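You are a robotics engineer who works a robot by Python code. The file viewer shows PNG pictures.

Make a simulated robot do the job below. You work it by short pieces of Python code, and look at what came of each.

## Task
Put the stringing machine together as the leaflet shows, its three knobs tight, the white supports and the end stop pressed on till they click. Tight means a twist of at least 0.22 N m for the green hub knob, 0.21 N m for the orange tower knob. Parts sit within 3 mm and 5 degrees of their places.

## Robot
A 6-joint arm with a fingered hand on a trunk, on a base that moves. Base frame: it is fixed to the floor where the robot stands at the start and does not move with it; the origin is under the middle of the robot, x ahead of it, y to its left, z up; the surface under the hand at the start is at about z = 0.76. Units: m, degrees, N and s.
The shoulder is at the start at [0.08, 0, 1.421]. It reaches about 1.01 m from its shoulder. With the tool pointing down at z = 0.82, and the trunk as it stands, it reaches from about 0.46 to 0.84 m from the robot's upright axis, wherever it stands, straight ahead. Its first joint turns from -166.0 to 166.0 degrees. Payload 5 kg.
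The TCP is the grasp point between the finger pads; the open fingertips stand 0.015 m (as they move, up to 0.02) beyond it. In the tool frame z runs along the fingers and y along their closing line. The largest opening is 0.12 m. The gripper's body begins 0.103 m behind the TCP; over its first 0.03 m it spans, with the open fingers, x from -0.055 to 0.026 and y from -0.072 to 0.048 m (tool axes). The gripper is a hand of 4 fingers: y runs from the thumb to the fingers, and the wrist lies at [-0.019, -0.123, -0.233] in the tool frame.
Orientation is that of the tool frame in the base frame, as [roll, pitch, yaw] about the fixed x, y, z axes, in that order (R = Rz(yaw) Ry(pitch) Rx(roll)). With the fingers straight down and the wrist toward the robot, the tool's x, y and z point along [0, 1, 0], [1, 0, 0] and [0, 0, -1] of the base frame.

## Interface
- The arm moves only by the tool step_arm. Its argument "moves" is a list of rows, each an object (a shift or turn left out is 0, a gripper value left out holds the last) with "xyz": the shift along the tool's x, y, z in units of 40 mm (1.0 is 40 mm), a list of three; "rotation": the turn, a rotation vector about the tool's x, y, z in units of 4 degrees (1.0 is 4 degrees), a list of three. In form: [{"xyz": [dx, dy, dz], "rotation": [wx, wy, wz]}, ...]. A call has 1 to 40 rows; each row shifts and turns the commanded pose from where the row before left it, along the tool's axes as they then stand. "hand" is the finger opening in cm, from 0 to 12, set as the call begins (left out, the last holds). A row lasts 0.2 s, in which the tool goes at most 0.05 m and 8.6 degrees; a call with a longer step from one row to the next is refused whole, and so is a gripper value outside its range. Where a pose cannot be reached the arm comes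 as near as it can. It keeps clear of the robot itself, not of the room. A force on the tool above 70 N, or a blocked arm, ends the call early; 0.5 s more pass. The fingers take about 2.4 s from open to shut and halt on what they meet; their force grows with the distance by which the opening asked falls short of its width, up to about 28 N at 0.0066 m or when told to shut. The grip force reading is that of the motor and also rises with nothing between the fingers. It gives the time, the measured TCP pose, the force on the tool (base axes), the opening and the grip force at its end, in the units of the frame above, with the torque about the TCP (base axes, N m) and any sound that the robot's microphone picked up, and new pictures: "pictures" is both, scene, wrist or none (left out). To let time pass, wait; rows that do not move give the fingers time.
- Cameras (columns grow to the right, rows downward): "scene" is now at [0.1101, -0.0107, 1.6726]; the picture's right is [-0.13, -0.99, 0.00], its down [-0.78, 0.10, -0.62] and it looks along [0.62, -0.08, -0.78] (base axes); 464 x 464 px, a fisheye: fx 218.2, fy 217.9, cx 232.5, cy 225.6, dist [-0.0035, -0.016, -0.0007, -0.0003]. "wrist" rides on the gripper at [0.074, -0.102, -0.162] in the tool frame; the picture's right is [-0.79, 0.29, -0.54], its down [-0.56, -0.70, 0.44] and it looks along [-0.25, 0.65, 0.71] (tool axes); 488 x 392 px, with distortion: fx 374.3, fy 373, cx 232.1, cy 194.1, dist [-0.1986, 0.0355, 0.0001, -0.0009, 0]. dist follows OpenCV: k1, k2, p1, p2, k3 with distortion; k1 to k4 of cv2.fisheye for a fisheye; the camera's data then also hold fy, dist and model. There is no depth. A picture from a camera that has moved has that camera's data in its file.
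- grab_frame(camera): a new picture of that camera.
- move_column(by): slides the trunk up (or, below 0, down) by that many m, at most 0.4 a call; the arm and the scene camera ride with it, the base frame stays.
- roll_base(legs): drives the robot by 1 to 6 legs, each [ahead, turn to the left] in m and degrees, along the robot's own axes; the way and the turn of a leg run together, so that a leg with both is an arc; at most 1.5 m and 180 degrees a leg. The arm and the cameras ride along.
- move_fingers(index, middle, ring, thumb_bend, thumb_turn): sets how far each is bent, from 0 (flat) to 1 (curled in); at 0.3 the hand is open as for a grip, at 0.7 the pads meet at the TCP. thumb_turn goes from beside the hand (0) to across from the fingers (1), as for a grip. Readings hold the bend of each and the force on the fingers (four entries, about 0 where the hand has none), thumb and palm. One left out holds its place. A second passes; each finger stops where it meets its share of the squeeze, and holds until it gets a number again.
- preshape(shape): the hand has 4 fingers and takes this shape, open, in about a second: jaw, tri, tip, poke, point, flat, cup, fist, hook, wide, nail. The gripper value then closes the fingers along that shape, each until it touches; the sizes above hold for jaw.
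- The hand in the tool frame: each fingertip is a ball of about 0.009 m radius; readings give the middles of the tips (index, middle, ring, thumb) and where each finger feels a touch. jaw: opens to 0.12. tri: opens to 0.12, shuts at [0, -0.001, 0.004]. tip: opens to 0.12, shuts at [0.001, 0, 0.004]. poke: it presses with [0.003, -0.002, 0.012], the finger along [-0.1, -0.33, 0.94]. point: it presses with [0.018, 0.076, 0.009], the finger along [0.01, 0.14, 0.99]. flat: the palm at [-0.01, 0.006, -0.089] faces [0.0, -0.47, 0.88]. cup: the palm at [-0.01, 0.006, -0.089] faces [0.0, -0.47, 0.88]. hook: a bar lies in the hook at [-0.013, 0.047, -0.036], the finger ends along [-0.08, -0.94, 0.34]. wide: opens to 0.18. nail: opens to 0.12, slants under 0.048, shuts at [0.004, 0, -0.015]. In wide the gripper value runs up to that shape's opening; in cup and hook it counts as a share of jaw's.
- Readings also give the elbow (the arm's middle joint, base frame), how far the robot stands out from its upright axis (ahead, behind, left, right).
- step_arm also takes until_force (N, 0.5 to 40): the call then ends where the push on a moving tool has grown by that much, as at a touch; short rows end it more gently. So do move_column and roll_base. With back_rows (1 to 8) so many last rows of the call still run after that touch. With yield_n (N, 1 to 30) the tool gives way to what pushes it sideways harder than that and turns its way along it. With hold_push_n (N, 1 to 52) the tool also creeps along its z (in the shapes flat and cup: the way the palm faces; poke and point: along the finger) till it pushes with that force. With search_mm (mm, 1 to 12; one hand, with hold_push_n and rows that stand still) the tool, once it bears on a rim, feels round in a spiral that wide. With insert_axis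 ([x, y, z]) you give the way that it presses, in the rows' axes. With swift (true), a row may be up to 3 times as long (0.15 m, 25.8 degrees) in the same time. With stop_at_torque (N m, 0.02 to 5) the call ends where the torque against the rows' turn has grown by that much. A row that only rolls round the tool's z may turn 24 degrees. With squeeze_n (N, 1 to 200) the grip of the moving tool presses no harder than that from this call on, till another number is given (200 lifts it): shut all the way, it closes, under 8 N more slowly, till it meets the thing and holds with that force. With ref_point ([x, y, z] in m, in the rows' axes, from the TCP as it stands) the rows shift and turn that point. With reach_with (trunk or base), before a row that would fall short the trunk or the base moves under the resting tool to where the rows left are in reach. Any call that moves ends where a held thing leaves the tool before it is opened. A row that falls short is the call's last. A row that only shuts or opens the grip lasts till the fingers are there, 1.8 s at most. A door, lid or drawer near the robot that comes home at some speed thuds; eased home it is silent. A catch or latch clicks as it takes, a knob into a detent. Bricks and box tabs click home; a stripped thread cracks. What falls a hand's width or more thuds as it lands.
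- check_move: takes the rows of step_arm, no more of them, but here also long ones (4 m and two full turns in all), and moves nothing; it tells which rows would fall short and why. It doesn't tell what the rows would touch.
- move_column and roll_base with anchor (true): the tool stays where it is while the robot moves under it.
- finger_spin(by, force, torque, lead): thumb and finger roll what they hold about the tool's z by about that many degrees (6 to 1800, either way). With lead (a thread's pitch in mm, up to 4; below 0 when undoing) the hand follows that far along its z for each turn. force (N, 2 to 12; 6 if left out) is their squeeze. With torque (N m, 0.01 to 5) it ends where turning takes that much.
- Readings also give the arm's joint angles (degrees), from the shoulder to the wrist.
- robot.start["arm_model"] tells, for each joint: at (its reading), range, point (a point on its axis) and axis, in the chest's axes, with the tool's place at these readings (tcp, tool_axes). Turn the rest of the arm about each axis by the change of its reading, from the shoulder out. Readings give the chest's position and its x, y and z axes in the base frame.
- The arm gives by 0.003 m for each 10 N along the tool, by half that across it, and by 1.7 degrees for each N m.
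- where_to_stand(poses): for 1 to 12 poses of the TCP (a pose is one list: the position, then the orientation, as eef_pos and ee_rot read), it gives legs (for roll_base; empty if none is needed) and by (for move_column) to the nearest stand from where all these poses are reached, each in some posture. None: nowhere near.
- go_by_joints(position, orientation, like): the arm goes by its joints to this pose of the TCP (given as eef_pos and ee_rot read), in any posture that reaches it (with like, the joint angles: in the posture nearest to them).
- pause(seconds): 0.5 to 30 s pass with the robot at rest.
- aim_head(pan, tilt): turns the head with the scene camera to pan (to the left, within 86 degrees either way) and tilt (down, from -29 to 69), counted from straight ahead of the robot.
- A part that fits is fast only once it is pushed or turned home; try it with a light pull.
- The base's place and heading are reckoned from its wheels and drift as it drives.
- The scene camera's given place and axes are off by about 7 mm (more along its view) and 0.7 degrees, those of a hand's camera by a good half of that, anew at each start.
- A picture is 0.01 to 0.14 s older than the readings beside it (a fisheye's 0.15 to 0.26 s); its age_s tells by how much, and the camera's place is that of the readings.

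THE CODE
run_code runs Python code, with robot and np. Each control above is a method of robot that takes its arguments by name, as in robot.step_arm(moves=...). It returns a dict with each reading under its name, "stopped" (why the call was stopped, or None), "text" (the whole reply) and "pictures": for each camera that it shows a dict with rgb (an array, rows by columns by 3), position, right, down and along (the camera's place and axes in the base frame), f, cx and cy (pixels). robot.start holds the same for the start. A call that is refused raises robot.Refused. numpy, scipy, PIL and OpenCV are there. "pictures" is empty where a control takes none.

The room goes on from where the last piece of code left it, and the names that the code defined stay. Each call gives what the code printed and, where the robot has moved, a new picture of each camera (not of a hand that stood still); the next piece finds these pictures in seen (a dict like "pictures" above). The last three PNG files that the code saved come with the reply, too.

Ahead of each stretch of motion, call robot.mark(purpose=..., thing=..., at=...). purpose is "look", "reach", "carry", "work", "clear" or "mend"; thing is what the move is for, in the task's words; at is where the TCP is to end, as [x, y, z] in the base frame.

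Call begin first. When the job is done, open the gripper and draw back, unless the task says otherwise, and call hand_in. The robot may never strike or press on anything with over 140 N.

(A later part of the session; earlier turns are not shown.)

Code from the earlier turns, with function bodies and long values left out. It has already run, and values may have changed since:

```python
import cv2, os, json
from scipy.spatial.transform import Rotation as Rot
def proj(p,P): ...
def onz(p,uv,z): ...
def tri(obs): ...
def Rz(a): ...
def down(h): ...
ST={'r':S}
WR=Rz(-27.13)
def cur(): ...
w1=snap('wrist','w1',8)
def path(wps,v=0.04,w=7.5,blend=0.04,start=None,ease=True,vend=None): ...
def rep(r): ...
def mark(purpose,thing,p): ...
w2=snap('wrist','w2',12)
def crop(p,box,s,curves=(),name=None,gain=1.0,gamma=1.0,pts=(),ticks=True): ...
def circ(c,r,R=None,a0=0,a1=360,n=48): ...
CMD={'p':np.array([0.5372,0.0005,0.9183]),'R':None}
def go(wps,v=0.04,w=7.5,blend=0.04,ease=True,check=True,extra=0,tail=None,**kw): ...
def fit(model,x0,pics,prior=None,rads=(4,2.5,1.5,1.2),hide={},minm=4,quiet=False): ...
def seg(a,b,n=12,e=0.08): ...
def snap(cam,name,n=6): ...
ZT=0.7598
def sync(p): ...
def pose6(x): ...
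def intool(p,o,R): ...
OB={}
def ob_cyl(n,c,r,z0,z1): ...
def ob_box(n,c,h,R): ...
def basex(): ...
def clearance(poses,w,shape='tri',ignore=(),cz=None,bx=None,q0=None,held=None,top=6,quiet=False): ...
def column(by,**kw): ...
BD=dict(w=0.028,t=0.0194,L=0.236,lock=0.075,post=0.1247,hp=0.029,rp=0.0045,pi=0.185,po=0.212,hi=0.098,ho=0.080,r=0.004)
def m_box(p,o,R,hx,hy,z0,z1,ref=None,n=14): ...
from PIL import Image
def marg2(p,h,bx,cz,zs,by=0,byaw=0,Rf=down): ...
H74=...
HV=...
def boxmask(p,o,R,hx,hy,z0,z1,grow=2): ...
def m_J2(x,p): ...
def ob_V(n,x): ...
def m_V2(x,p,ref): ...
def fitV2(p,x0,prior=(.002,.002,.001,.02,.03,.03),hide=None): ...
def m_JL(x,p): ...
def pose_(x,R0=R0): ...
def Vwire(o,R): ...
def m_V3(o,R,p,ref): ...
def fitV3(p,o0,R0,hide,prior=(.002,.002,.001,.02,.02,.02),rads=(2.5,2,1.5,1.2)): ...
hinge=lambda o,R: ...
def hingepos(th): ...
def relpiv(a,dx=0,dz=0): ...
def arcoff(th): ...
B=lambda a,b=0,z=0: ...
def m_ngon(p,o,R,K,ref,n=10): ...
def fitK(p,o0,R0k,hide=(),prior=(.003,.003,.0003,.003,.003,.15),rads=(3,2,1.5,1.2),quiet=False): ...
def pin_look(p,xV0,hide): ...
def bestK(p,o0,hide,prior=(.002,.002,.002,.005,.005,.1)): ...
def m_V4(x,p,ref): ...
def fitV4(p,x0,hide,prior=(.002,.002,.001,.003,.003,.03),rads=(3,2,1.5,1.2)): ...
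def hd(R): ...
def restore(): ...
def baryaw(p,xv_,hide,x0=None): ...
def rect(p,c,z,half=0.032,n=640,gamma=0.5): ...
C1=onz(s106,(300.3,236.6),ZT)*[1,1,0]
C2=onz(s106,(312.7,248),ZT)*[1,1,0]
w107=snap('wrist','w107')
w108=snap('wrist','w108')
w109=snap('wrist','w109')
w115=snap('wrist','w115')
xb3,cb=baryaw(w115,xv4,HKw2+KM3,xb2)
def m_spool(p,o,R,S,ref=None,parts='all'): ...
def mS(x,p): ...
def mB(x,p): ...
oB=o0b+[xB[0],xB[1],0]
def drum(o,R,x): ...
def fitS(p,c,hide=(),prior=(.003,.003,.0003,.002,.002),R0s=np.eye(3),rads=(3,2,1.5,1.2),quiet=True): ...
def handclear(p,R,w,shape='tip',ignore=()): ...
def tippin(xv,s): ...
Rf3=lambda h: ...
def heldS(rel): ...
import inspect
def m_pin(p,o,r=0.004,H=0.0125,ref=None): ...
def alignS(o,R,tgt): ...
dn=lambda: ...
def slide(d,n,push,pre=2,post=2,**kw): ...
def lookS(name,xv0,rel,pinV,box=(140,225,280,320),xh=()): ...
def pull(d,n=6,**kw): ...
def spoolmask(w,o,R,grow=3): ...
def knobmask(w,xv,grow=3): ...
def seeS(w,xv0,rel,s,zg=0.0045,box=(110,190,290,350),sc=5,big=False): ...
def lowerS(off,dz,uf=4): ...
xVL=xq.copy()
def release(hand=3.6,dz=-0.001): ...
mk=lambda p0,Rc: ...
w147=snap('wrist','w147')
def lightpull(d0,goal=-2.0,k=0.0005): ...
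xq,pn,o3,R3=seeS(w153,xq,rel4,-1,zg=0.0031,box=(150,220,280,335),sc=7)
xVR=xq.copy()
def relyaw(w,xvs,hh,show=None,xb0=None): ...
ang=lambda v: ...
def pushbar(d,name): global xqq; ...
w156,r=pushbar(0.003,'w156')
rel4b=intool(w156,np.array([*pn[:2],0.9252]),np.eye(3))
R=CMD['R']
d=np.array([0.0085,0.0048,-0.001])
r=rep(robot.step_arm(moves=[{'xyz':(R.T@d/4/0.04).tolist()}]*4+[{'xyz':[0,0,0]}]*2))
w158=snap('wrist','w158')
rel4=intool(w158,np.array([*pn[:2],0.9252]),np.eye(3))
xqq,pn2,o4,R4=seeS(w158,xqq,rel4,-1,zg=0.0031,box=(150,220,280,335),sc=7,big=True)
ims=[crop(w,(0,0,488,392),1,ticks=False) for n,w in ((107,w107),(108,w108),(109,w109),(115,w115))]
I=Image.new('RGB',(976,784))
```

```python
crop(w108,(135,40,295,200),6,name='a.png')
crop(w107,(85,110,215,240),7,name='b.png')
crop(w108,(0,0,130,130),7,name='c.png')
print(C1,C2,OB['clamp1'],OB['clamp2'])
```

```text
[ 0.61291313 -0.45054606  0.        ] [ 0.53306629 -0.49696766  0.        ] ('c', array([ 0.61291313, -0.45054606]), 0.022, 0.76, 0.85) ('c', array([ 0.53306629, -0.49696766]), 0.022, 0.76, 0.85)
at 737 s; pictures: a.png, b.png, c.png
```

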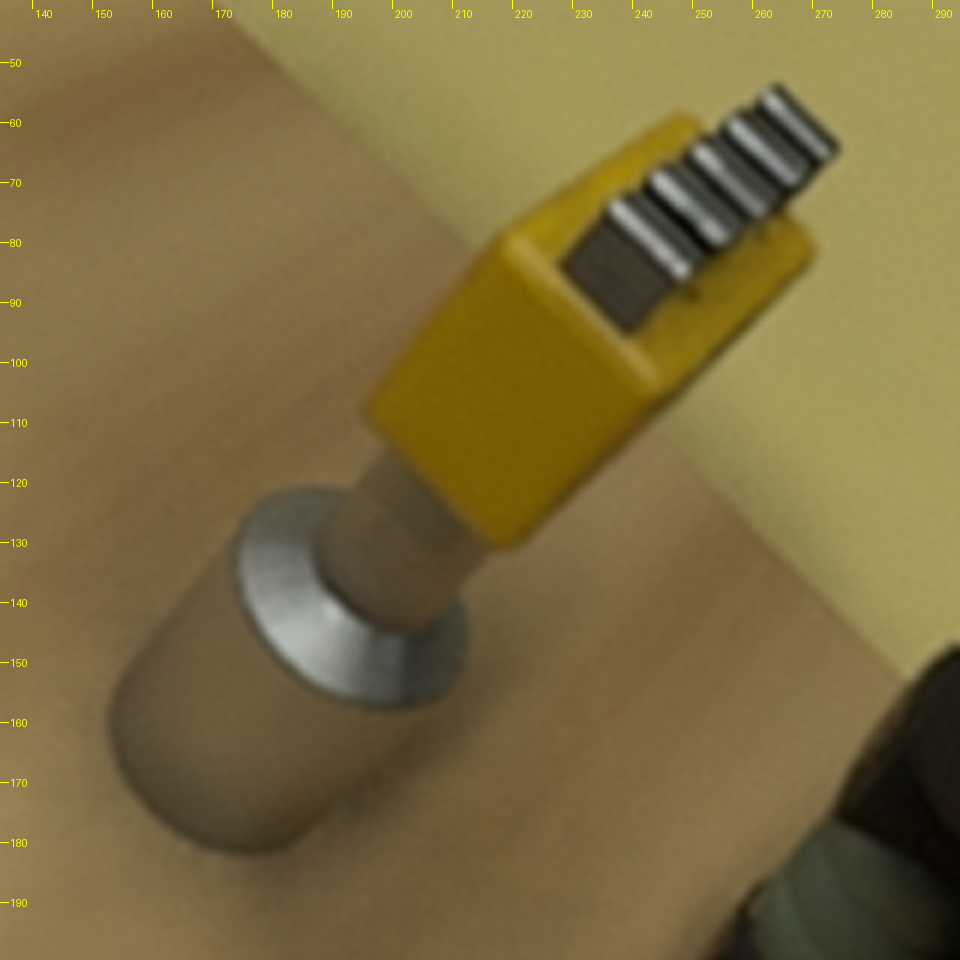

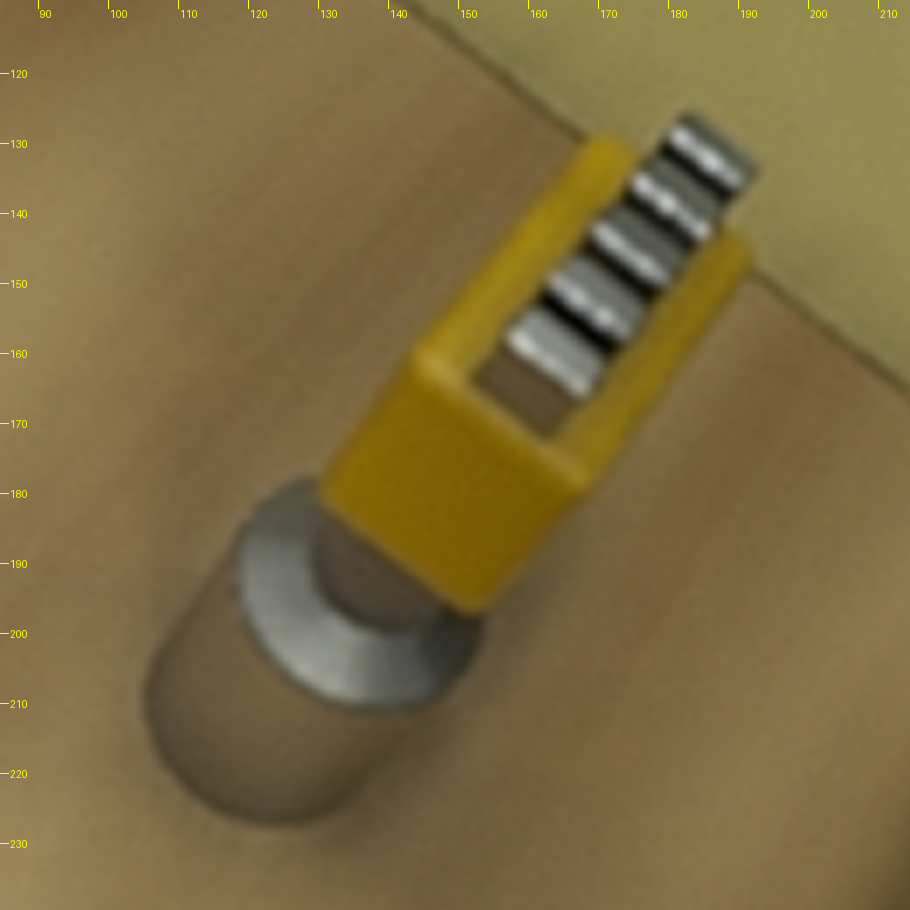

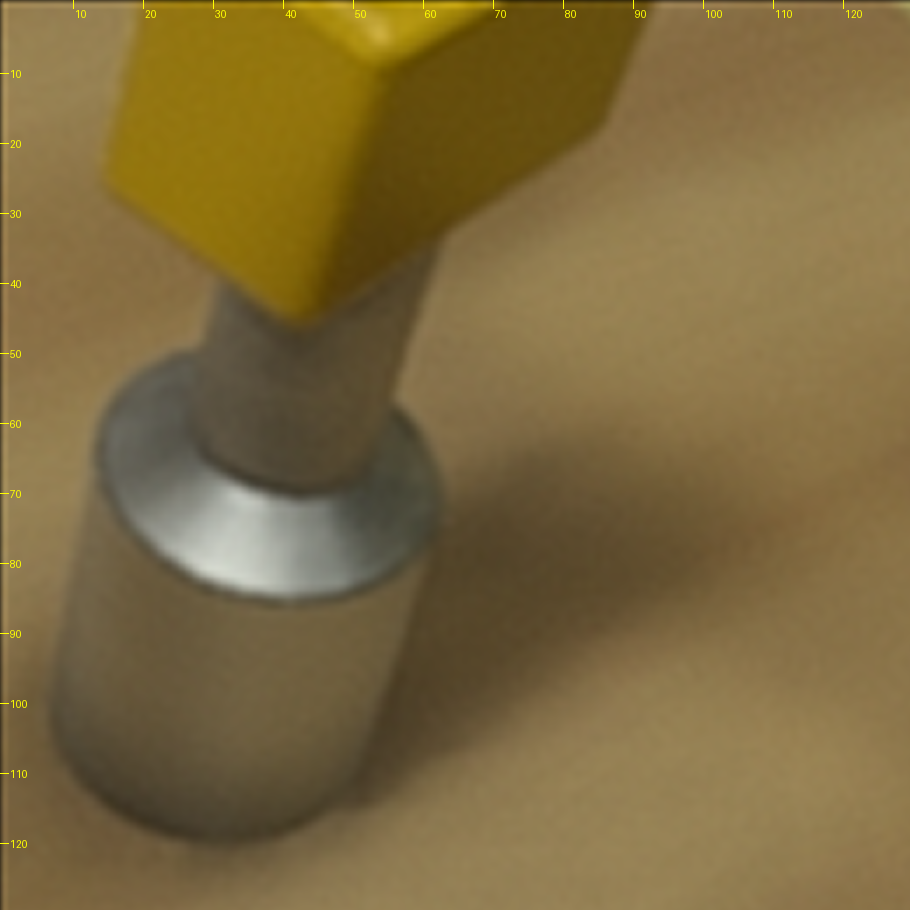

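```python
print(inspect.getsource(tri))
pairs={'topL':((144.5,160),(218,79)),'topR':((168.5,179),(245,105)),'botL':((130,180),(195.5,108)),'botR':((152.5,197),(219,131.5)),'farL':((170,129),(248.5,58.5)),'farR':((192,146),(270,81)),'combFL':((182.5,126),(264,54)),'combFR':((192.5,134),(274.5,64.5)),'combNL':((156.5,157.5),(236,74)),'combNR':((168,166),(249,86.5))}
for k,(a,b) in pairs.items():
    print(k,tri([w107,w108],[a,b]))
print(onz(w107,(123,211),ZT),onz(w108,(173,163),ZT),onz(w108,(30,103),ZT))
```

```text
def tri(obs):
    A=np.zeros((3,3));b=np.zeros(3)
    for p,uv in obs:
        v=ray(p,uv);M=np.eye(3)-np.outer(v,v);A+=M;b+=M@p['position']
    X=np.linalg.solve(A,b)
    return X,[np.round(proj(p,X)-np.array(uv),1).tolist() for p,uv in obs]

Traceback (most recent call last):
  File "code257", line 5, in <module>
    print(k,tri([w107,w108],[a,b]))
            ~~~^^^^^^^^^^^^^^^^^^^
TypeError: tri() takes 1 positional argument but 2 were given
at 737 s; pictures: none, as the robot has not moved
```

```python
for k,(a,b) in pairs.items():
    X,e=tri([(w107,a),(w108,b)]);print(k,X.round(4),e)
print(onz(w107,(123,211),ZT),onz(w108,(173,163),ZT),onz(w108,(30,103),ZT))
```

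```text
topL [ 0.5384 -0.4784  0.8417] [[-0.7, -0.2], [0.7, 0.3]]
topR [ 0.5215 -0.4779  0.8425] [[-0.2, -0.1], [0.2, 0.1]]
botL [ 0.538  -0.4765  0.8213] [[-0.1, -0.0], [0.1, 0.0]]
botR [ 0.5217 -0.4769  0.8211] [[-0.3, -0.1], [0.3, 0.1]]
farL [ 0.5385 -0.5077  0.8435] [[0.1, 0.0], [-0.1, -0.1]]
farR [ 0.5223 -0.5089  0.8426] [[-0.5, -0.2], [0.5, 0.3]]
combFL [ 0.5339 -0.5079  0.8515] [[-0.2, -0.1], [0.2, 0.1]]
combFR [ 0.5265 -0.508   0.8516] [[-0.2, -0.1], [0.2, 0.1]]
combNL [ 0.5338 -0.4774  0.851 ] [[-0.2, -0.1], [0.1, 0.1]]
combNR [ 0.5261 -0.4779  0.8508] [[0.1, 0.1], [-0.2, -0.1]]
[ 0.5298765  -0.49388068  0.7598    ] [ 0.53036961 -0.49456425  0.7598    ] [ 0.61161738 -0.44957423  0.7598    ]
at 737 s; pictures: none, as the robot has not moved
```

```python
CL=dict(r0=0.011,h0=0.031,r1=0.006,h1=0.036,hx=0.0157,hy=0.0083,z0=0.061,z1=0.083,cy=0.0038,zt=0.091)
def m_clamp(p,o,R,D=None,ref=None,top=True):
    D=D or CL;ref=ref or (o,R);cl=ref[1].T@(p['position']-ref[0]);a=np.degrees(np.arctan2(cl[1],cl[0]));hh=np.degrees(np.arccos(D['r0']/np.hypot(*cl[:2])))
    out=[circ(o+R@[0,0,0.0003],D['r0'],R,a-80,a+80,20),circ(o+R@[0,0,D['h0']],D['r0'],R,a-110,a+110,26),circ(o+R@[0,0,D['h1']],D['r1'],R,a-70,a+70,12)]
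    for s in(1,-1):
        t=np.radians(a+s*hh);d=np.array([np.cos(t),np.sin(t),0])
        out+=[seg(o+R@(d*D['r0']),o+R@(d*D['r0']+[0,0,D['h0']]),12,0.1)]
    E=m_box(p,o,R,D['hx'],D['hy'],D['z0'],D['z1'],ref=ref,n=10)
    return out+E
def combmask(p,o,R,grow=1.5): return [boxmask(p,o,R,CL['hx'],CL['cy'],CL['z1'],CL['zt'],grow)]
keys=['r0','h0','r1','h1','hx','hy','z0','z1']
def mm(x,p):
    D=dict(CL,**dict(zip(keys,x[3:])));o=np.array([x[0],x[1],ZT]);return m_clamp(p,o,Rz(np.degrees(x[2])),D,ref=(np.array([0.53,-0.494,ZT]),Rz(-90)))
x0=[0.530,-0.494,np.radians(-90)]+[CL[k] for k in keys]
hm={w['name']:combmask(w,np.array([0.53,-0.494,ZT]),Rz(-90)) for w in (w107,w108,w109)}
xc=fit(mm,x0,[w107,w108,w109],prior=[.003,.003,.05]+[.002]*8,hide=hm,rads=(3,2,1.5,1.2),minm=2)
CL.update(dict(zip(keys,xc[3:])));print(np.degrees(xc[2]),CL)
crop(w108,(135,40,295,200),6,curves=mm(xc,w108),name='a.png')
def fitC(p,o0,R0_,hide_=(),prior=(.003,.003,.0003,.002,.002,.1),rads=(4,3,2,1.5,1.2),quiet=True):
    o0=np.array(o0,float);ps=lambda x:(o0+x[:3],Rot.from_rotvec(x[3:]).as_matrix()@R0_)
    x=fit(lambda x,q:m_clamp(q,*ps(x),ref=(o0,R0_)),np.zeros(6),[p],prior=prior,hide={p['name']:list(hide_)+combmask(p,o0,R0_,2.5)},rads=rads,minm=2,quiet=quiet)
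    return ps(x)
yawof=lambda R:np.degrees(np.arctan2(R[1,0],R[0,0]))
for y0 in (-50,-60):
    o,R=fitC(w108,[0.6116,-0.4496,ZT],Rz(y0),rads=(6,4,3,2,1.2),prior=(.003,.003,.0003,.002,.002,.3));print(o,yawof(R))
crop(w108,(0,0,130,130),7,curves=m_clamp(w108,o,R),name='c.png')
o1,R1=fitC(w115,o,R);print(o1,yawof(R1))
crop(w115,(230,90,320,170),10,curves=m_clamp(w115,o1,R1),name='b.png')
```

```text
fit [0.53, -0.4928, -1.5545, 0.0129, 0.031, 0.0069, 0.0344, 0.0164, 0.0088, 0.061, 0.0833] sd(e-3) [0.02, 0.07, 1.69, 0.04, 0.09, 0.17, 0.23, 0.07, 0.02, 0.11, 0.07] n 464 med px 0.21
-89.06481708781519 {'r0': np.float64(0.012893227243522393), 'h0': np.float64(0.030981990071817296), 'r1': np.float64(0.006908115786257369), 'h1': np.float64(0.03443609925126501), 'hx': np.float64(0.016425151889652517), 'hy': np.float64(0.008793166195181336), 'z0': np.float64(0.061018106008970056), 'z1': np.float64(0.08330485607452112), 'cy': 0.0038, 'zt': 0.091}
[ 0.61223271 -0.44954407  0.75962604] -47.24954969787247
[ 0.61217933 -0.44947545  0.75971348] -58.15692081106323
[ 0.61230133 -0.44861575  0.75966765] -78.32056278505436
at 737 s; pictures: a.png, c.png, b.png
```

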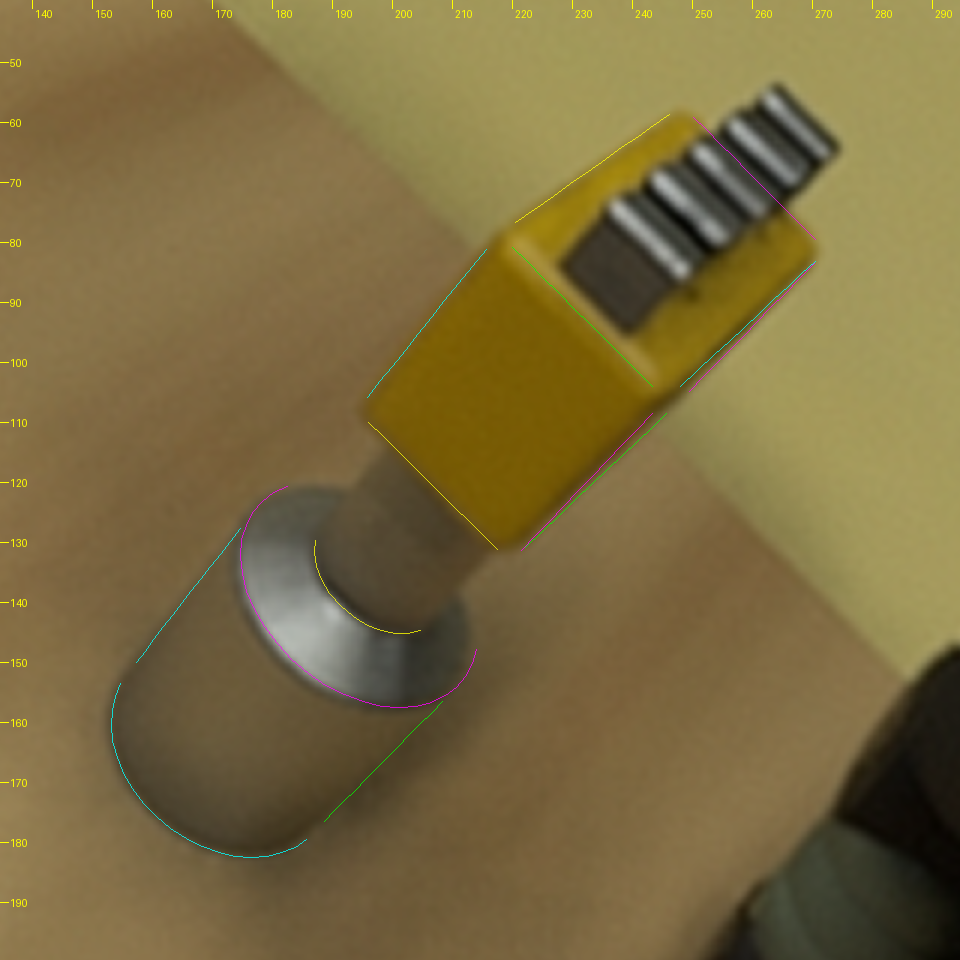

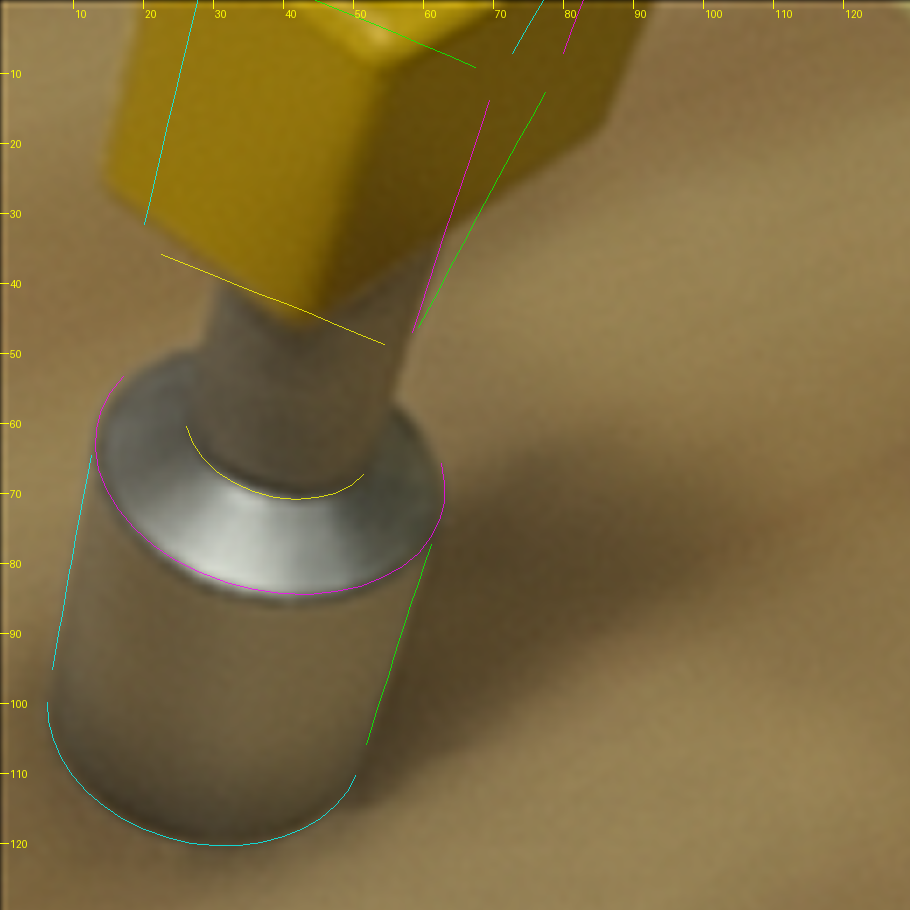

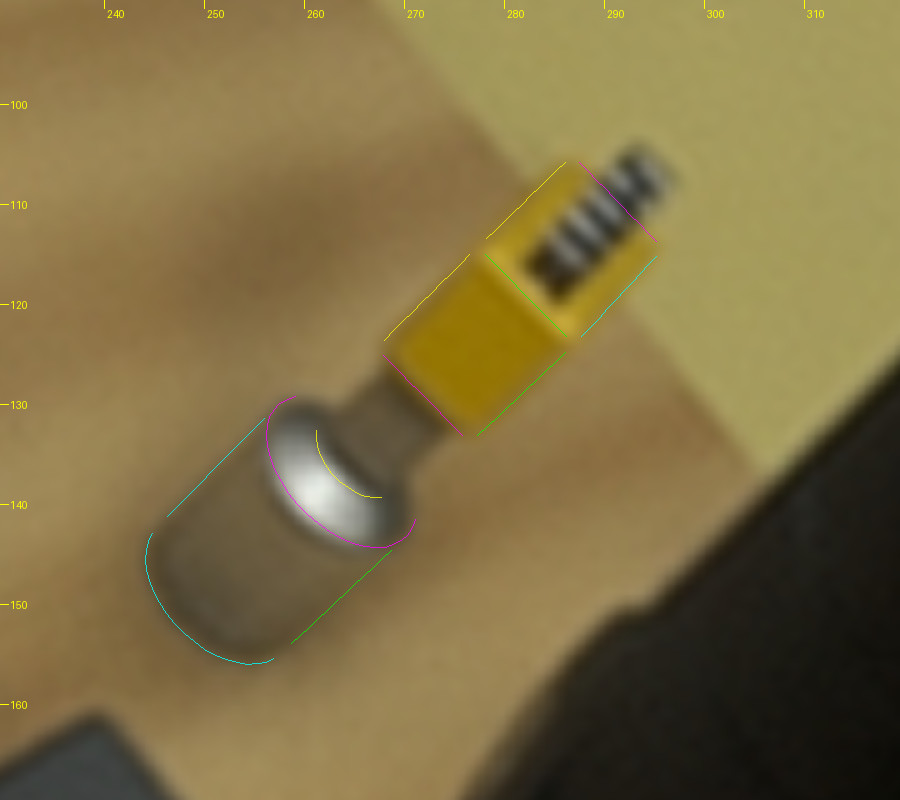

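```python
oC1,RC1=o1.copy(),R1.copy();oC2,RC2=np.array([0.530,-0.4928,ZT]),Rz(-89.06)
def leafview(ws,y0,y1,s0,s1,res=0.00012):
    c,hh,Rl=OB['leaflet'][1:]
    ys=np.arange(y0,y1,-res);ss=np.arange(s0,s1,-res)
    out=[]
    for w in ws:
        P=c+np.stack(np.meshgrid(ys,ss),-1)@np.array([Rl[:,1],Rl[:,2]])-Rl[:,0]*0.003
        uv=proj(w,P.reshape(-1,3)).reshape(len(ss),len(ys),2).astype(np.float32)
        out.append(cv2.remap(w['rgb'],np.nan_to_num(uv[...,0],nan=-9),np.nan_to_num(uv[...,1],nan=-9),cv2.INTER_CUBIC))
    return out
ims=leafview([w1,w2,w147],0.02,-0.215,0.03,-0.15,0.00022)
for n,im in zip('abc',ims): Image.fromarray(im).save(n+'.png')
```

```text
at 737 s; pictures: a.png, b.png, c.png
```

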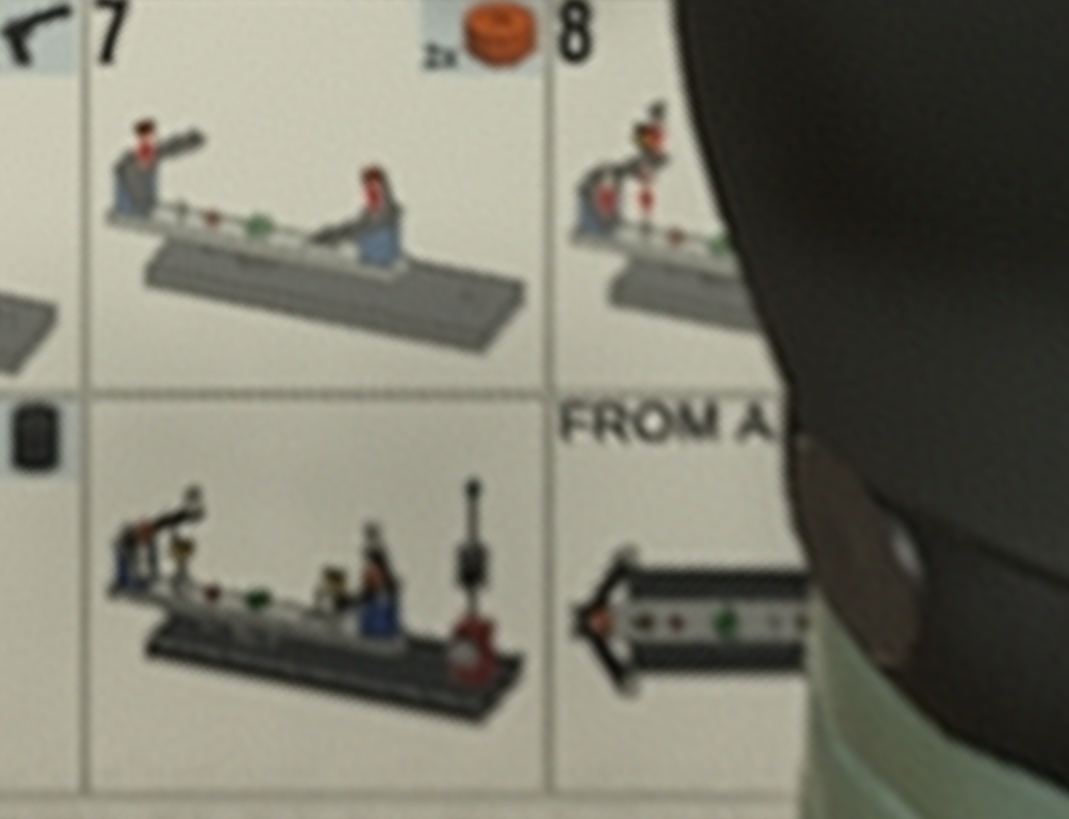

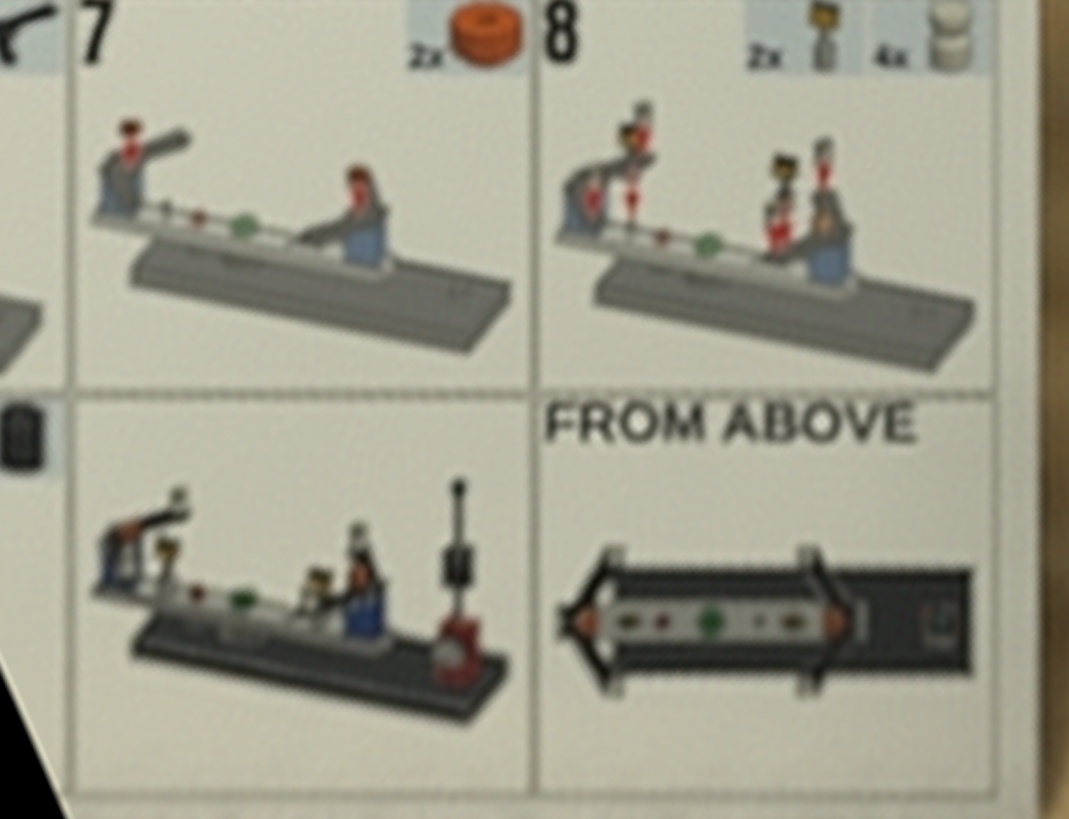

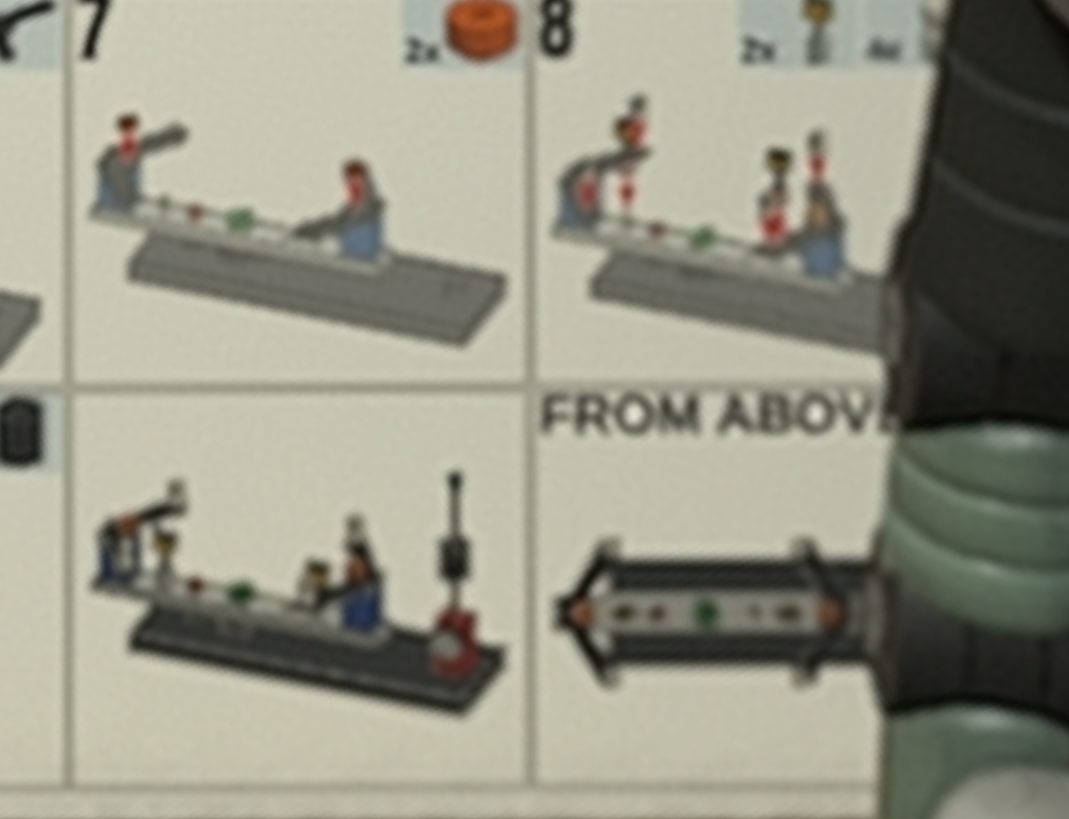

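```python
def ob_clamp(n,o,R):
    ob_cyl(n,o[:2],0.013,o[2],o[2]+0.061);ob_box(n+'h',o+R@[0,0,0.076],[0.0165,0.009,0.015],R)
ob_clamp('clamp1',oC1,RC1);ob_clamp('clamp2',oC2,RC2)
xbn=xb3.copy();xbn[:2]+=[0.001,0.002];xbn[5]=np.radians(3.6)
o,R=pose6(xbn);PL=o+R@[0,BD['post'],BD['t']];PR=o+R@[0,-BD['post'],BD['t']];print(PL,PR)
ob_cyl('postL',PL[:2],0.0046,0.84,0.871);ob_cyl('postR',PR[:2],0.0046,0.84,0.871)
ob_V('VR',xVR);ob_V('VL',xVL+[0.001,0.002,0,0,0,0])
for nm,p,h,ig in (('C2',oC2+[0,0,0.076],1,['clamp2','clamp2h']),('C1',oC1+[0,0,0.076],12,['clamp1','clamp1h']),('PL',PL+[0,0,0.076],3.6,[]),('PR',PR+[0,0,0.076],3.6,[])):
    print(nm,[(round(a*1e3),b,n) for a,b,n in handclear(p,down(h),0.036,'tri',ignore=ig)[:4]],marg2([*p[:2],0],h,basex(),1.437,[p[2],p[2]+0.06,p[2]+0.12])[0],marg2([*p[:2],0],h,basex(),1.48,[p[2],p[2]+0.06,p[2]+0.12])[0])
print(H74,HV)
```

```text
[0.49195607 0.1523794  0.84191397] [ 0.50764417 -0.09697647  0.84197249]
C2 [(29, 'clamp1h', 'finger'), (43, 'clamp1', 'finger'), (62, 'table', 'finger'), (108, 'plate', 'finger')] m24(j4) m29(j4)
C1 [(32, 'clamp2h', 'thumb'), (45, 'clamp2', 'thumb'), (62, 'table', 'finger'), (72, 'plate', 'finger')] m26(j4) m31(j4)
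PL [(22, 'towerL', 'finger'), (22, 'VLw1', 'finger'), (25, 'VLc', 'finger'), (29, 'VLw-1', 'thumb')] m 3(j2) m 7(j2)
PR [(11, 'knobR', 'curled'), (23, 'VRw-1', 'finger'), (25, 'pin_iR', 'curled'), (28, 'VRc', 'curled')] m 5(j2) m 9(j2)
[(187, 392), (187, 335), (205, 322), (250, 310), (268, 298), (280, 250), (254, 234), (226, 216), (226, 190), (238, 165), (270, 130), (335, 100), (360, 92), (395, 97), (488, 145), (488, 392)] [(196, 392), (196, 320), (208, 303), (240, 298), (266, 296), (278, 256), (250, 243), (220, 222), (222, 200), (236, 165), (270, 130), (335, 100), (360, 92), (395, 97), (488, 145), (488, 392)]
at 737 s; pictures: none, as the robot has not moved
```

```python
BP=np.array([0.511,-0.323,0])
for bx_ in (-0.06,-0.02,0.02,0.057):
    for cz_ in (1.38,1.44,1.50,1.55):
        f=lambda p,h,zs,Rf=down:marg2([p[0],p[1],0],h,bx_,cz_,zs,Rf=Rf)[0]
        print('%.2f %.2f'%(bx_,cz_),'PL',f(PL,3.6,[0.92,0.98,1.04]),'C1',f(oC1,12,[0.836,0.9]),'C2',f(oC2,1,[0.836,0.9]),'Bpick',f(oB,86,[0.84,0.95]),'Bplace',f(BP,-88,[0.88,0.95]),'rodpick',f([0.767,0.437],30,[1.01,1.07]),'rodplace',f(BP,-35,[1.10,1.16]))
```

```text
-0.06 1.38 PL m 3(j4) C1   --    C2 m36(j4) Bpick   --    Bplace m12(j4) rodpick   --    rodplace   --   
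-0.06 1.44 PL m13(j4) C1   --    C2 m27(j2) Bpick   --    Bplace m19(j4) rodpick   --    rodplace m 3(j4)
-0.06 1.50 PL m24(j4) C1   --    C2   --    Bpick   --    Bplace m27(j4) rodpick   --    rodplace m11(j4)
-0.06 1.55 PL m31(j2) C1   --    C2   --    Bpick   --    Bplace m34(j4) rodpick   --    rodplace m19(j4)
-0.02 1.38 PL m 0(j4) C1 m35(j4) C2 m32(j4) Bpick m10(j4) Bplace m10(j4) rodpick m41(j4) rodplace   --   
-0.02 1.44 PL m11(j4) C1   --    C2 m40(j4) Bpick m17(j4) Bplace m18(j4) rodpick m34(j2) rodplace   --   
-0.02 1.50 PL m20(j2) C1   --    C2   --    Bpick   --    Bplace m26(j4) rodpick   --    rodplace m 8(j4)
-0.02 1.55 PL m25(j2) C1   --    C2   --    Bpick   --    Bplace m33(j4) rodpick   --    rodplace m16(j4)
0.02 1.38 PL   --    C1 m30(j4) C2 m28(j4) Bpick m 5(j4) Bplace m 9(j4) rodpick m34(j4) rodplace   --   
0.02 1.44 PL m 8(j2) C1 m35(j2) C2 m35(j4) Bpick m12(j4) Bplace m17(j4) rodpick m41(j4) rodplace   --   
0.02 1.50 PL m14(j2) C1   --    C2 m31(j2) Bpick m20(j4) Bplace m25(j4) rodpick m43(j2) rodplace m 6(j4)
0.02 1.55 PL m20(j2) C1   --    C2   --    Bpick   --    Bplace m32(j4) rodpick m29(j2) rodplace m14(j4)
0.06 1.38 PL   --    C1 m26(j4) C2 m24(j4) Bpick m 2(j4) Bplace m 9(j4) rodpick m29(j4) rodplace   --   
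0.06 1.44 PL m 3(j2) C1 m34(j4) C2 m32(j4) Bpick m 8(j4) Bplace m17(j4) rodpick m36(j4) rodplace   --   
0.06 1.50 PL m10(j2) C1 m22(j2) C2 m40(j4) Bpick m16(j4) Bplace m26(j4) rodpick m43(j4) rodplace m 4(j4)
0.06 1.55 PL m16(j2) C1   --    C2   --    Bpick m22(j4) Bplace m33(j4) rodpick m47(j2) rodplace m12(j4)
at 737 s; pictures: none, as the robot has not moved
```

```python
mark('clear','white support',cur()[0]+[0,0,0.055])
R=CMD['R'];r=rep(robot.step_arm(moves=[{'xyz':(R.T@[0.0012,0.001,0]/0.04).tolist()},{'xyz':[0,0,0]},{'xyz':[0,0,0]}],hand=3.8));CMD['p'],CMD['R']=cur()
assert r['width']>0.03
r=column(1.492-ST['r']['chest position'][2])
mark('reach','clamp',oC2+[0,0,0.076])
r=rep(robot.preshape(shape='tri'))
wps=[(np.array([0.575,-0.30,1.0]),down(-4)),(np.array([0.535,-0.48,0.93]),down(1)),(oC2+[0,0.002,0.125],down(1))]
ps=path(wps,0.045,7.5,0.04,start=(CMD['p'],CMD['R']));print(len(ps))
_,e,b=clearance(ps,0.08,'tri')
if min(v[0] for v in b.values())>0.012:
    r=go(wps,0.045,7.5,0.04,extra=1,hand=3.8)
    w159=snap('wrist','w159');sync(w159)
    crop(w159,(0,0,488,392),2,curves=m_clamp(w159,oC2,RC2)+m_clamp(w159,oC1,RC1),name='a.png')
```

```text
t=737.6 p [0.6071, -0.1158, 0.9478] h -9.3 tilt [0.1, -3.4] F [0.6, -0.8, 0.4] M [0.0, -0.02, -0.01] w 0.0346 ff [0.1, 0.1, 0.0, 0.0, 0.1, 0.0] cz 1.4381  {'mean force': [0.26, 0.53, 1.44], "joints allow a turn about the tool's z of": [80.0, -80.0]}
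t=738.8 p [0.6071, -0.1138, 1.0001] h -9.3 tilt [0.1, -3.3] F [0.3, -0.1, 0.0] M [0.0, -0.03, 0.01] w 0.037 ff [0.0, 0.1, 0.0, 0.1, 0.0, 0.1] cz 1.4903  
   read-cmd mm [-0.0, 2.0, -1.6]
t=739.7 p [0.6069, -0.1147, 1.0018] h -9.3 tilt [0.1, -3.4] F [-0.3, 0.4, 0.7] M [-0.02, 0.01, -0.03] w 0.1109 ff [0.0, 0.0, 0.1, 0.1, 0.1, 0.1] cz 1.4903  
12
ik err 0.0000 elbow x 0.12 q [63.0, 30.0, 60.0, 34.0, -74.0, -68.0] min margin 26 step 9 | clamp1h-finger 33mm@11, clamp2h-thumb 40mm@11, supRf-thumb 44mm@0, knobR-thumb 47mm@1, pin_iR-thumb 57mm@1, clamp1-finger 58mm@11
t=742.8 p [0.5284, -0.4911, 0.8857] h 1.0 tilt [0.1, 0.0] F [-0.2, 0.4, -0.2] M [0.0, -0.04, -0.02] w 0.0382 ff [0.1, 0.0, 0.0, 0.0, 0.0, 0.1] cz 1.4903  {"joints allow a turn about the tool's z of": [150.0, -30.0]}
   read-cmd mm [-1.6, -0.3, 0.9] deg [0.1, 0.0, -0.03]
at 743 s; pictures: scene, wrist, a.png
```

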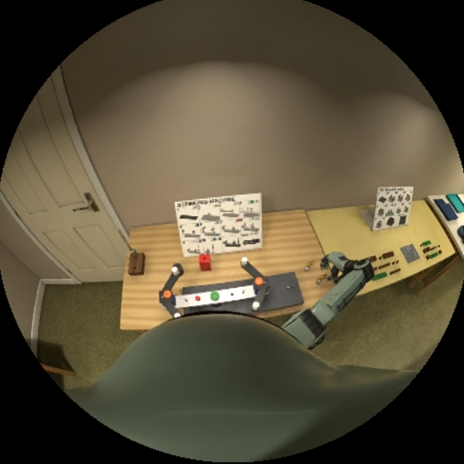

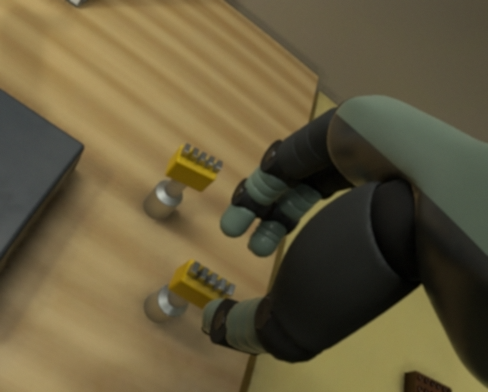

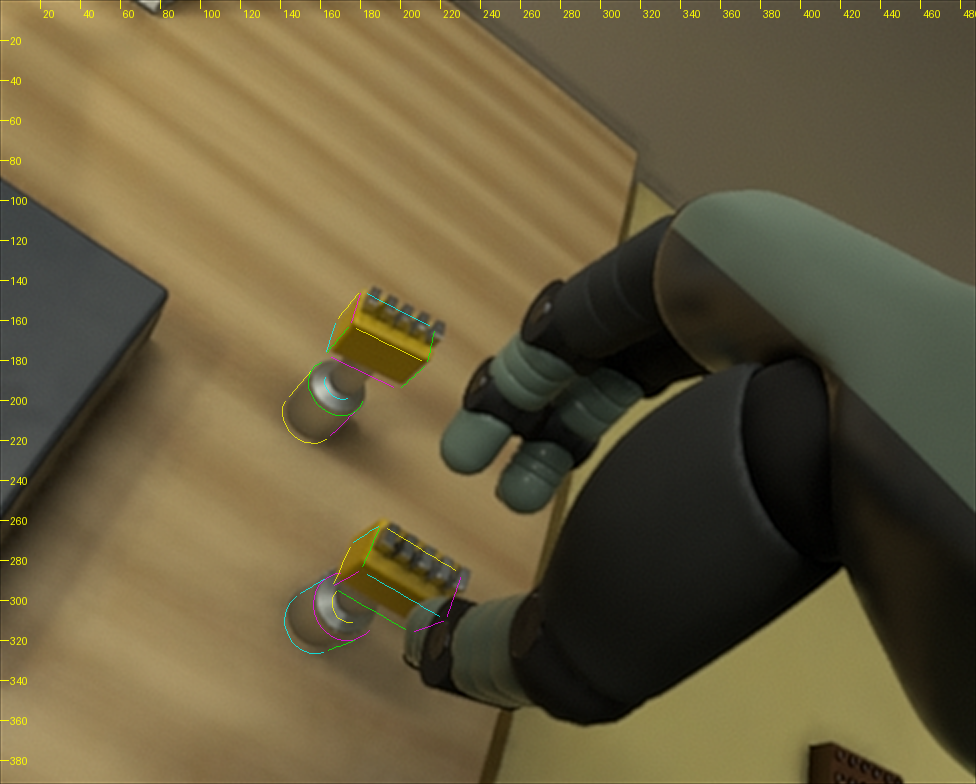

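```python
HT38=[[(200,392),(200,312),(210,297),(240,296),(262,292),(276,258),(260,260),(246,250),(246,236),(228,240),(217,228),(219,208),(236,178),(270,135),(335,100),(360,92),(395,97),(488,145),(488,392)]]
oC2,RC2=fitC(w159,oC2,RC2,HT38,prior=(.004,.004,.0005,.002,.002,.1),rads=(6,4,3,2,1.5,1.2),quiet=False);print(oC2,yawof(RC2))
oC1,RC1=fitC(w159,oC1,RC1,HT38,prior=(.004,.004,.0005,.002,.002,.1),rads=(4,3,2,1.5,1.2),quiet=False);print(oC1,yawof(RC1))
print(ST['r']['fingertips'])
crop(w159,(125,130,265,340),5,curves=m_clamp(w159,oC2,RC2)+m_clamp(w159,oC1,RC1),name='a.png')
```

```text
fit [0.0034, 0.0002, -0.0008, -0.0007, -0.0007, -0.0144] sd(e-3) [0.17, 0.12, 0.4, 1.36, 1.4, 5.94] n 137 med px 0.15
[ 0.5334075  -0.49259823  0.75903161] -89.88395559335538
fit [0.0033, -0.0006, -0.0011, -0.002, 0.0002, 0.0148] sd(e-3) [0.29, 0.09, 0.4, 1.36, 1.65, 6.99] n 135 med px 0.19
[ 0.61561752 -0.44918547  0.7585435 ] -77.47472523791308
[[0.0114, 0.028, 0.0045], [-0.0122, 0.0281, 0.0055], [-0.0327, -0.0093, -0.0657], [0.0, -0.0303, 0.0042]]
at 743 s; pictures: a.png
```

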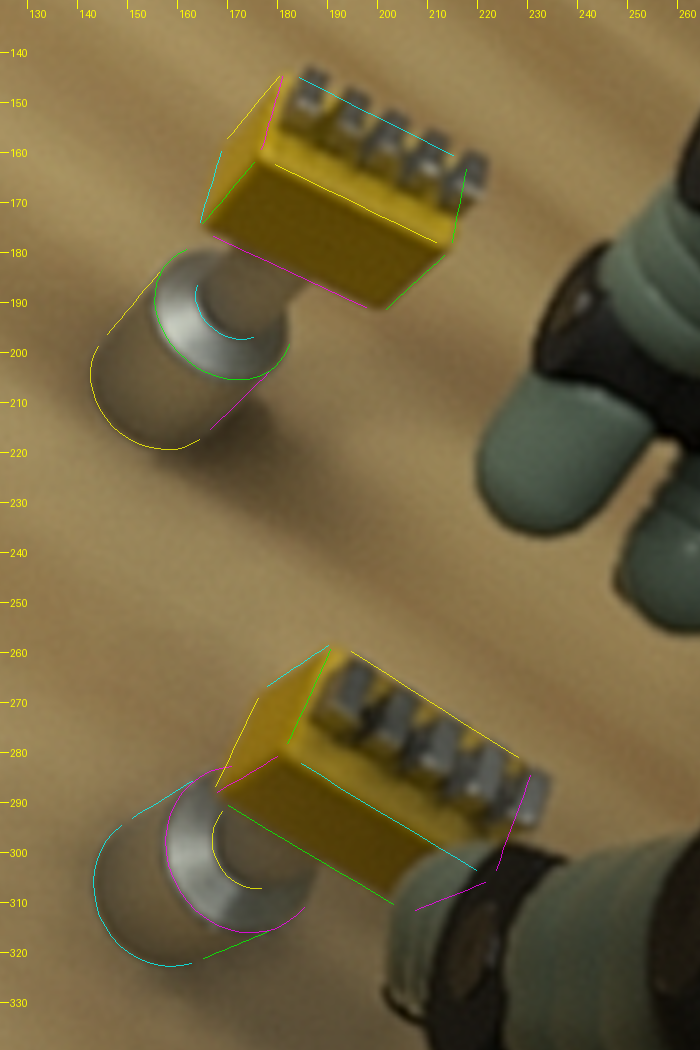

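```python
GC=np.array([-0.0004,-0.0012,0.005])
def toclamp(o,Rc_,name):
    Rg=down(yawof(Rc_)+90);pg=o+[0,0,0.072]-Rg@GC;print(pg)
    r=go([(pg+[0,0,0.025],Rg),(pg,Rg)],v=0.015,blend=0.01,extra=1)
    w=snap('wrist',name);sync(w)
    o2,R2=fitC(w,o,Rc_,HT38,prior=(.003,.003,.0004,.002,.002,.05));gt=intool(w,o2+[0,0,0.072],R2)
    print(o2,yawof(R2),'head in tool',(gt[0]*1e3).round(1),'h',hd(CMD['R']))
    crop(w,(140,200,300,340),6,curves=m_clamp(w,o2,R2),name='a.png')
    return w,o2,R2,gt[0]
w160,oC2,RC2,gt=toclamp(oC2,RC2,'w160')
```

```text
[ 0.53460669 -0.4921958   0.83603161]
t=744.6 p [0.5364, -0.4913, 0.8354] h 0.2 tilt [-0.1, -0.2] F [-0.4, -0.5, 0.1] M [-0.0, -0.06, -0.03] w 0.0382 ff [0.0, 0.0, 0.0, 0.0, 0.1, 0.0] cz 1.4903  {"joints allow a turn about the tool's z of": [130.0, -10.0]}
   read-cmd mm [1.8, 0.9, -0.6] deg [-0.1, -0.2, 0.05]
[ 0.53229816 -0.49326333  0.75912564] -89.99690011335524 head in tool [-1.7 -3.3  3.9] h 0.08209960283722165
at 745 s; pictures: scene, wrist, a.png
```

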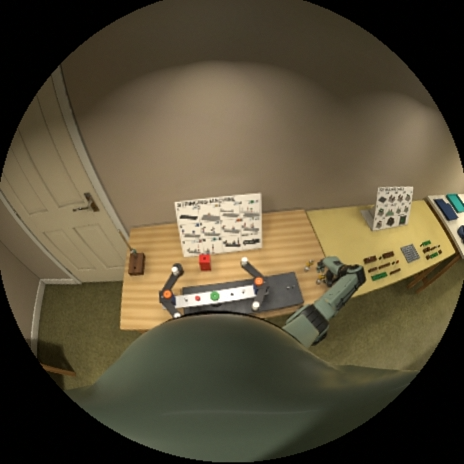

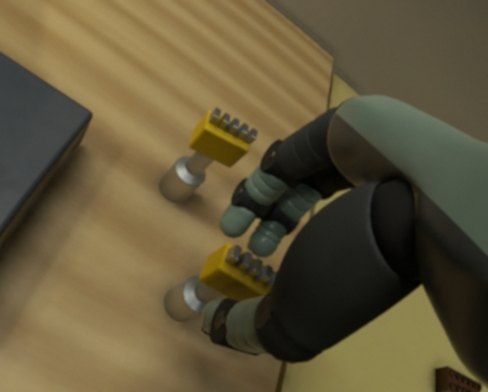

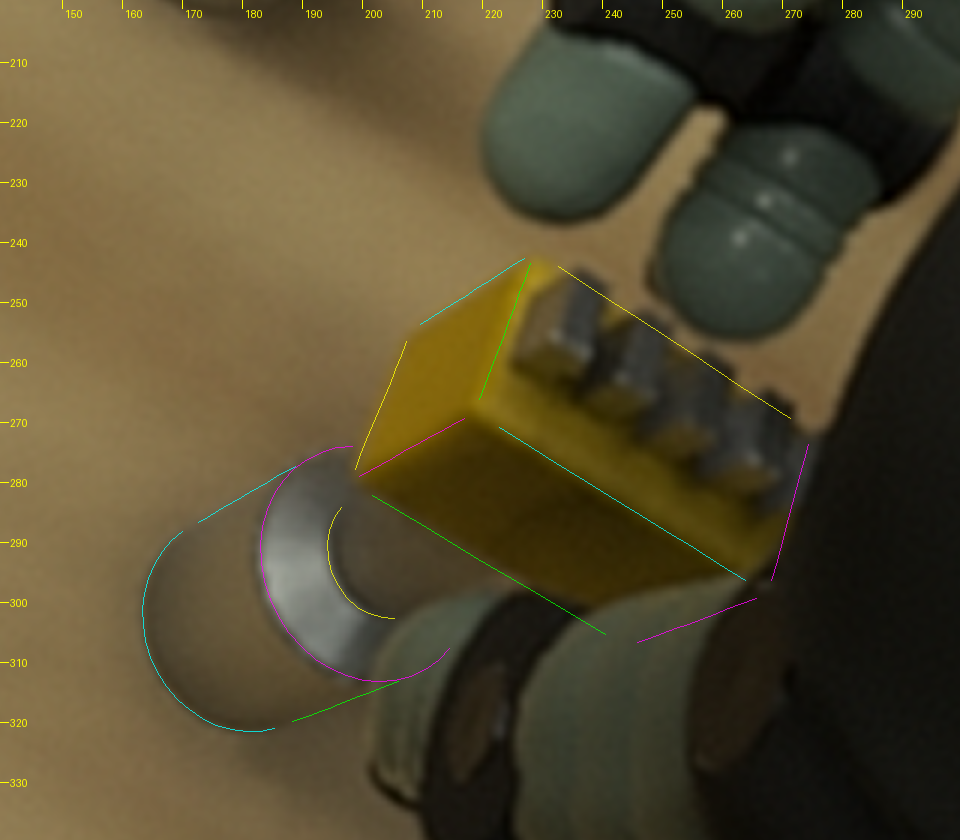

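```python
d=gt-GC;d[2]=0
r=rep(robot.step_arm(moves=[{'xyz':(d/0.04).tolist()}]+[{'xyz':[0,0,0]}]*5,hand=0,squeeze_n=18));CMD['p'],CMD['R']=cur()
w161=snap('wrist','w161');sync(w161)
HC18=[[(205,392),(205,295),(215,280),(240,277),(268,283),(280,258),(262,250),(228,243),(213,238),(212,222),(236,185),(270,135),(335,100),(360,92),(395,97),(488,145),(488,392)]]
o2,R2=fitC(w161,oC2,RC2,HC18,prior=(.002,.002,.0004,.02,.02,.05));relC=intool(w161,o2,R2)
print(o2,yawof(R2),R2[:,2],(intool(w161,o2+R2[:,2]*0.072,R2)[0]*1e3).round(1),r['fingertips'])
crop(w161,(140,200,300,340),6,curves=m_clamp(w161,o2,R2)+[np.array(HC18[0],float)],name='a.png')
```

```text
t=746.3 p [0.5336, -0.4928, 0.8351] h 0.2 tilt [-0.1, -0.2] F [0.2, -0.7, 0.0] M [-0.01, -0.0, -0.03] w 0.0151 ff [8.1, 7.9, 0.0, 0.1, 16.1, 0.0] cz 1.4902  {'mean force': [-0.06, -0.02, 0.26], 'touch': [[0.0106, 0.009, 0.0048], [-0.0113, 0.0089, 0.0045], None, [0.0001, -0.0086, 0.0032]], "joints allow a turn about the tool's z of": [130.0, -10.0]}
[ 0.53123913 -0.49307026  0.75906106] -89.37699679428016 [ 0.04123937 -0.0034619   0.9991433 ] [-0.8  0.3  3.5] [[0.0115, 0.0146, 0.0043], [-0.0108, 0.0149, 0.0042], [-0.0332, -0.0093, -0.07], [-0.0001, -0.0161, 0.0023]]
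at 746 s; pictures: scene, wrist, a.png
```

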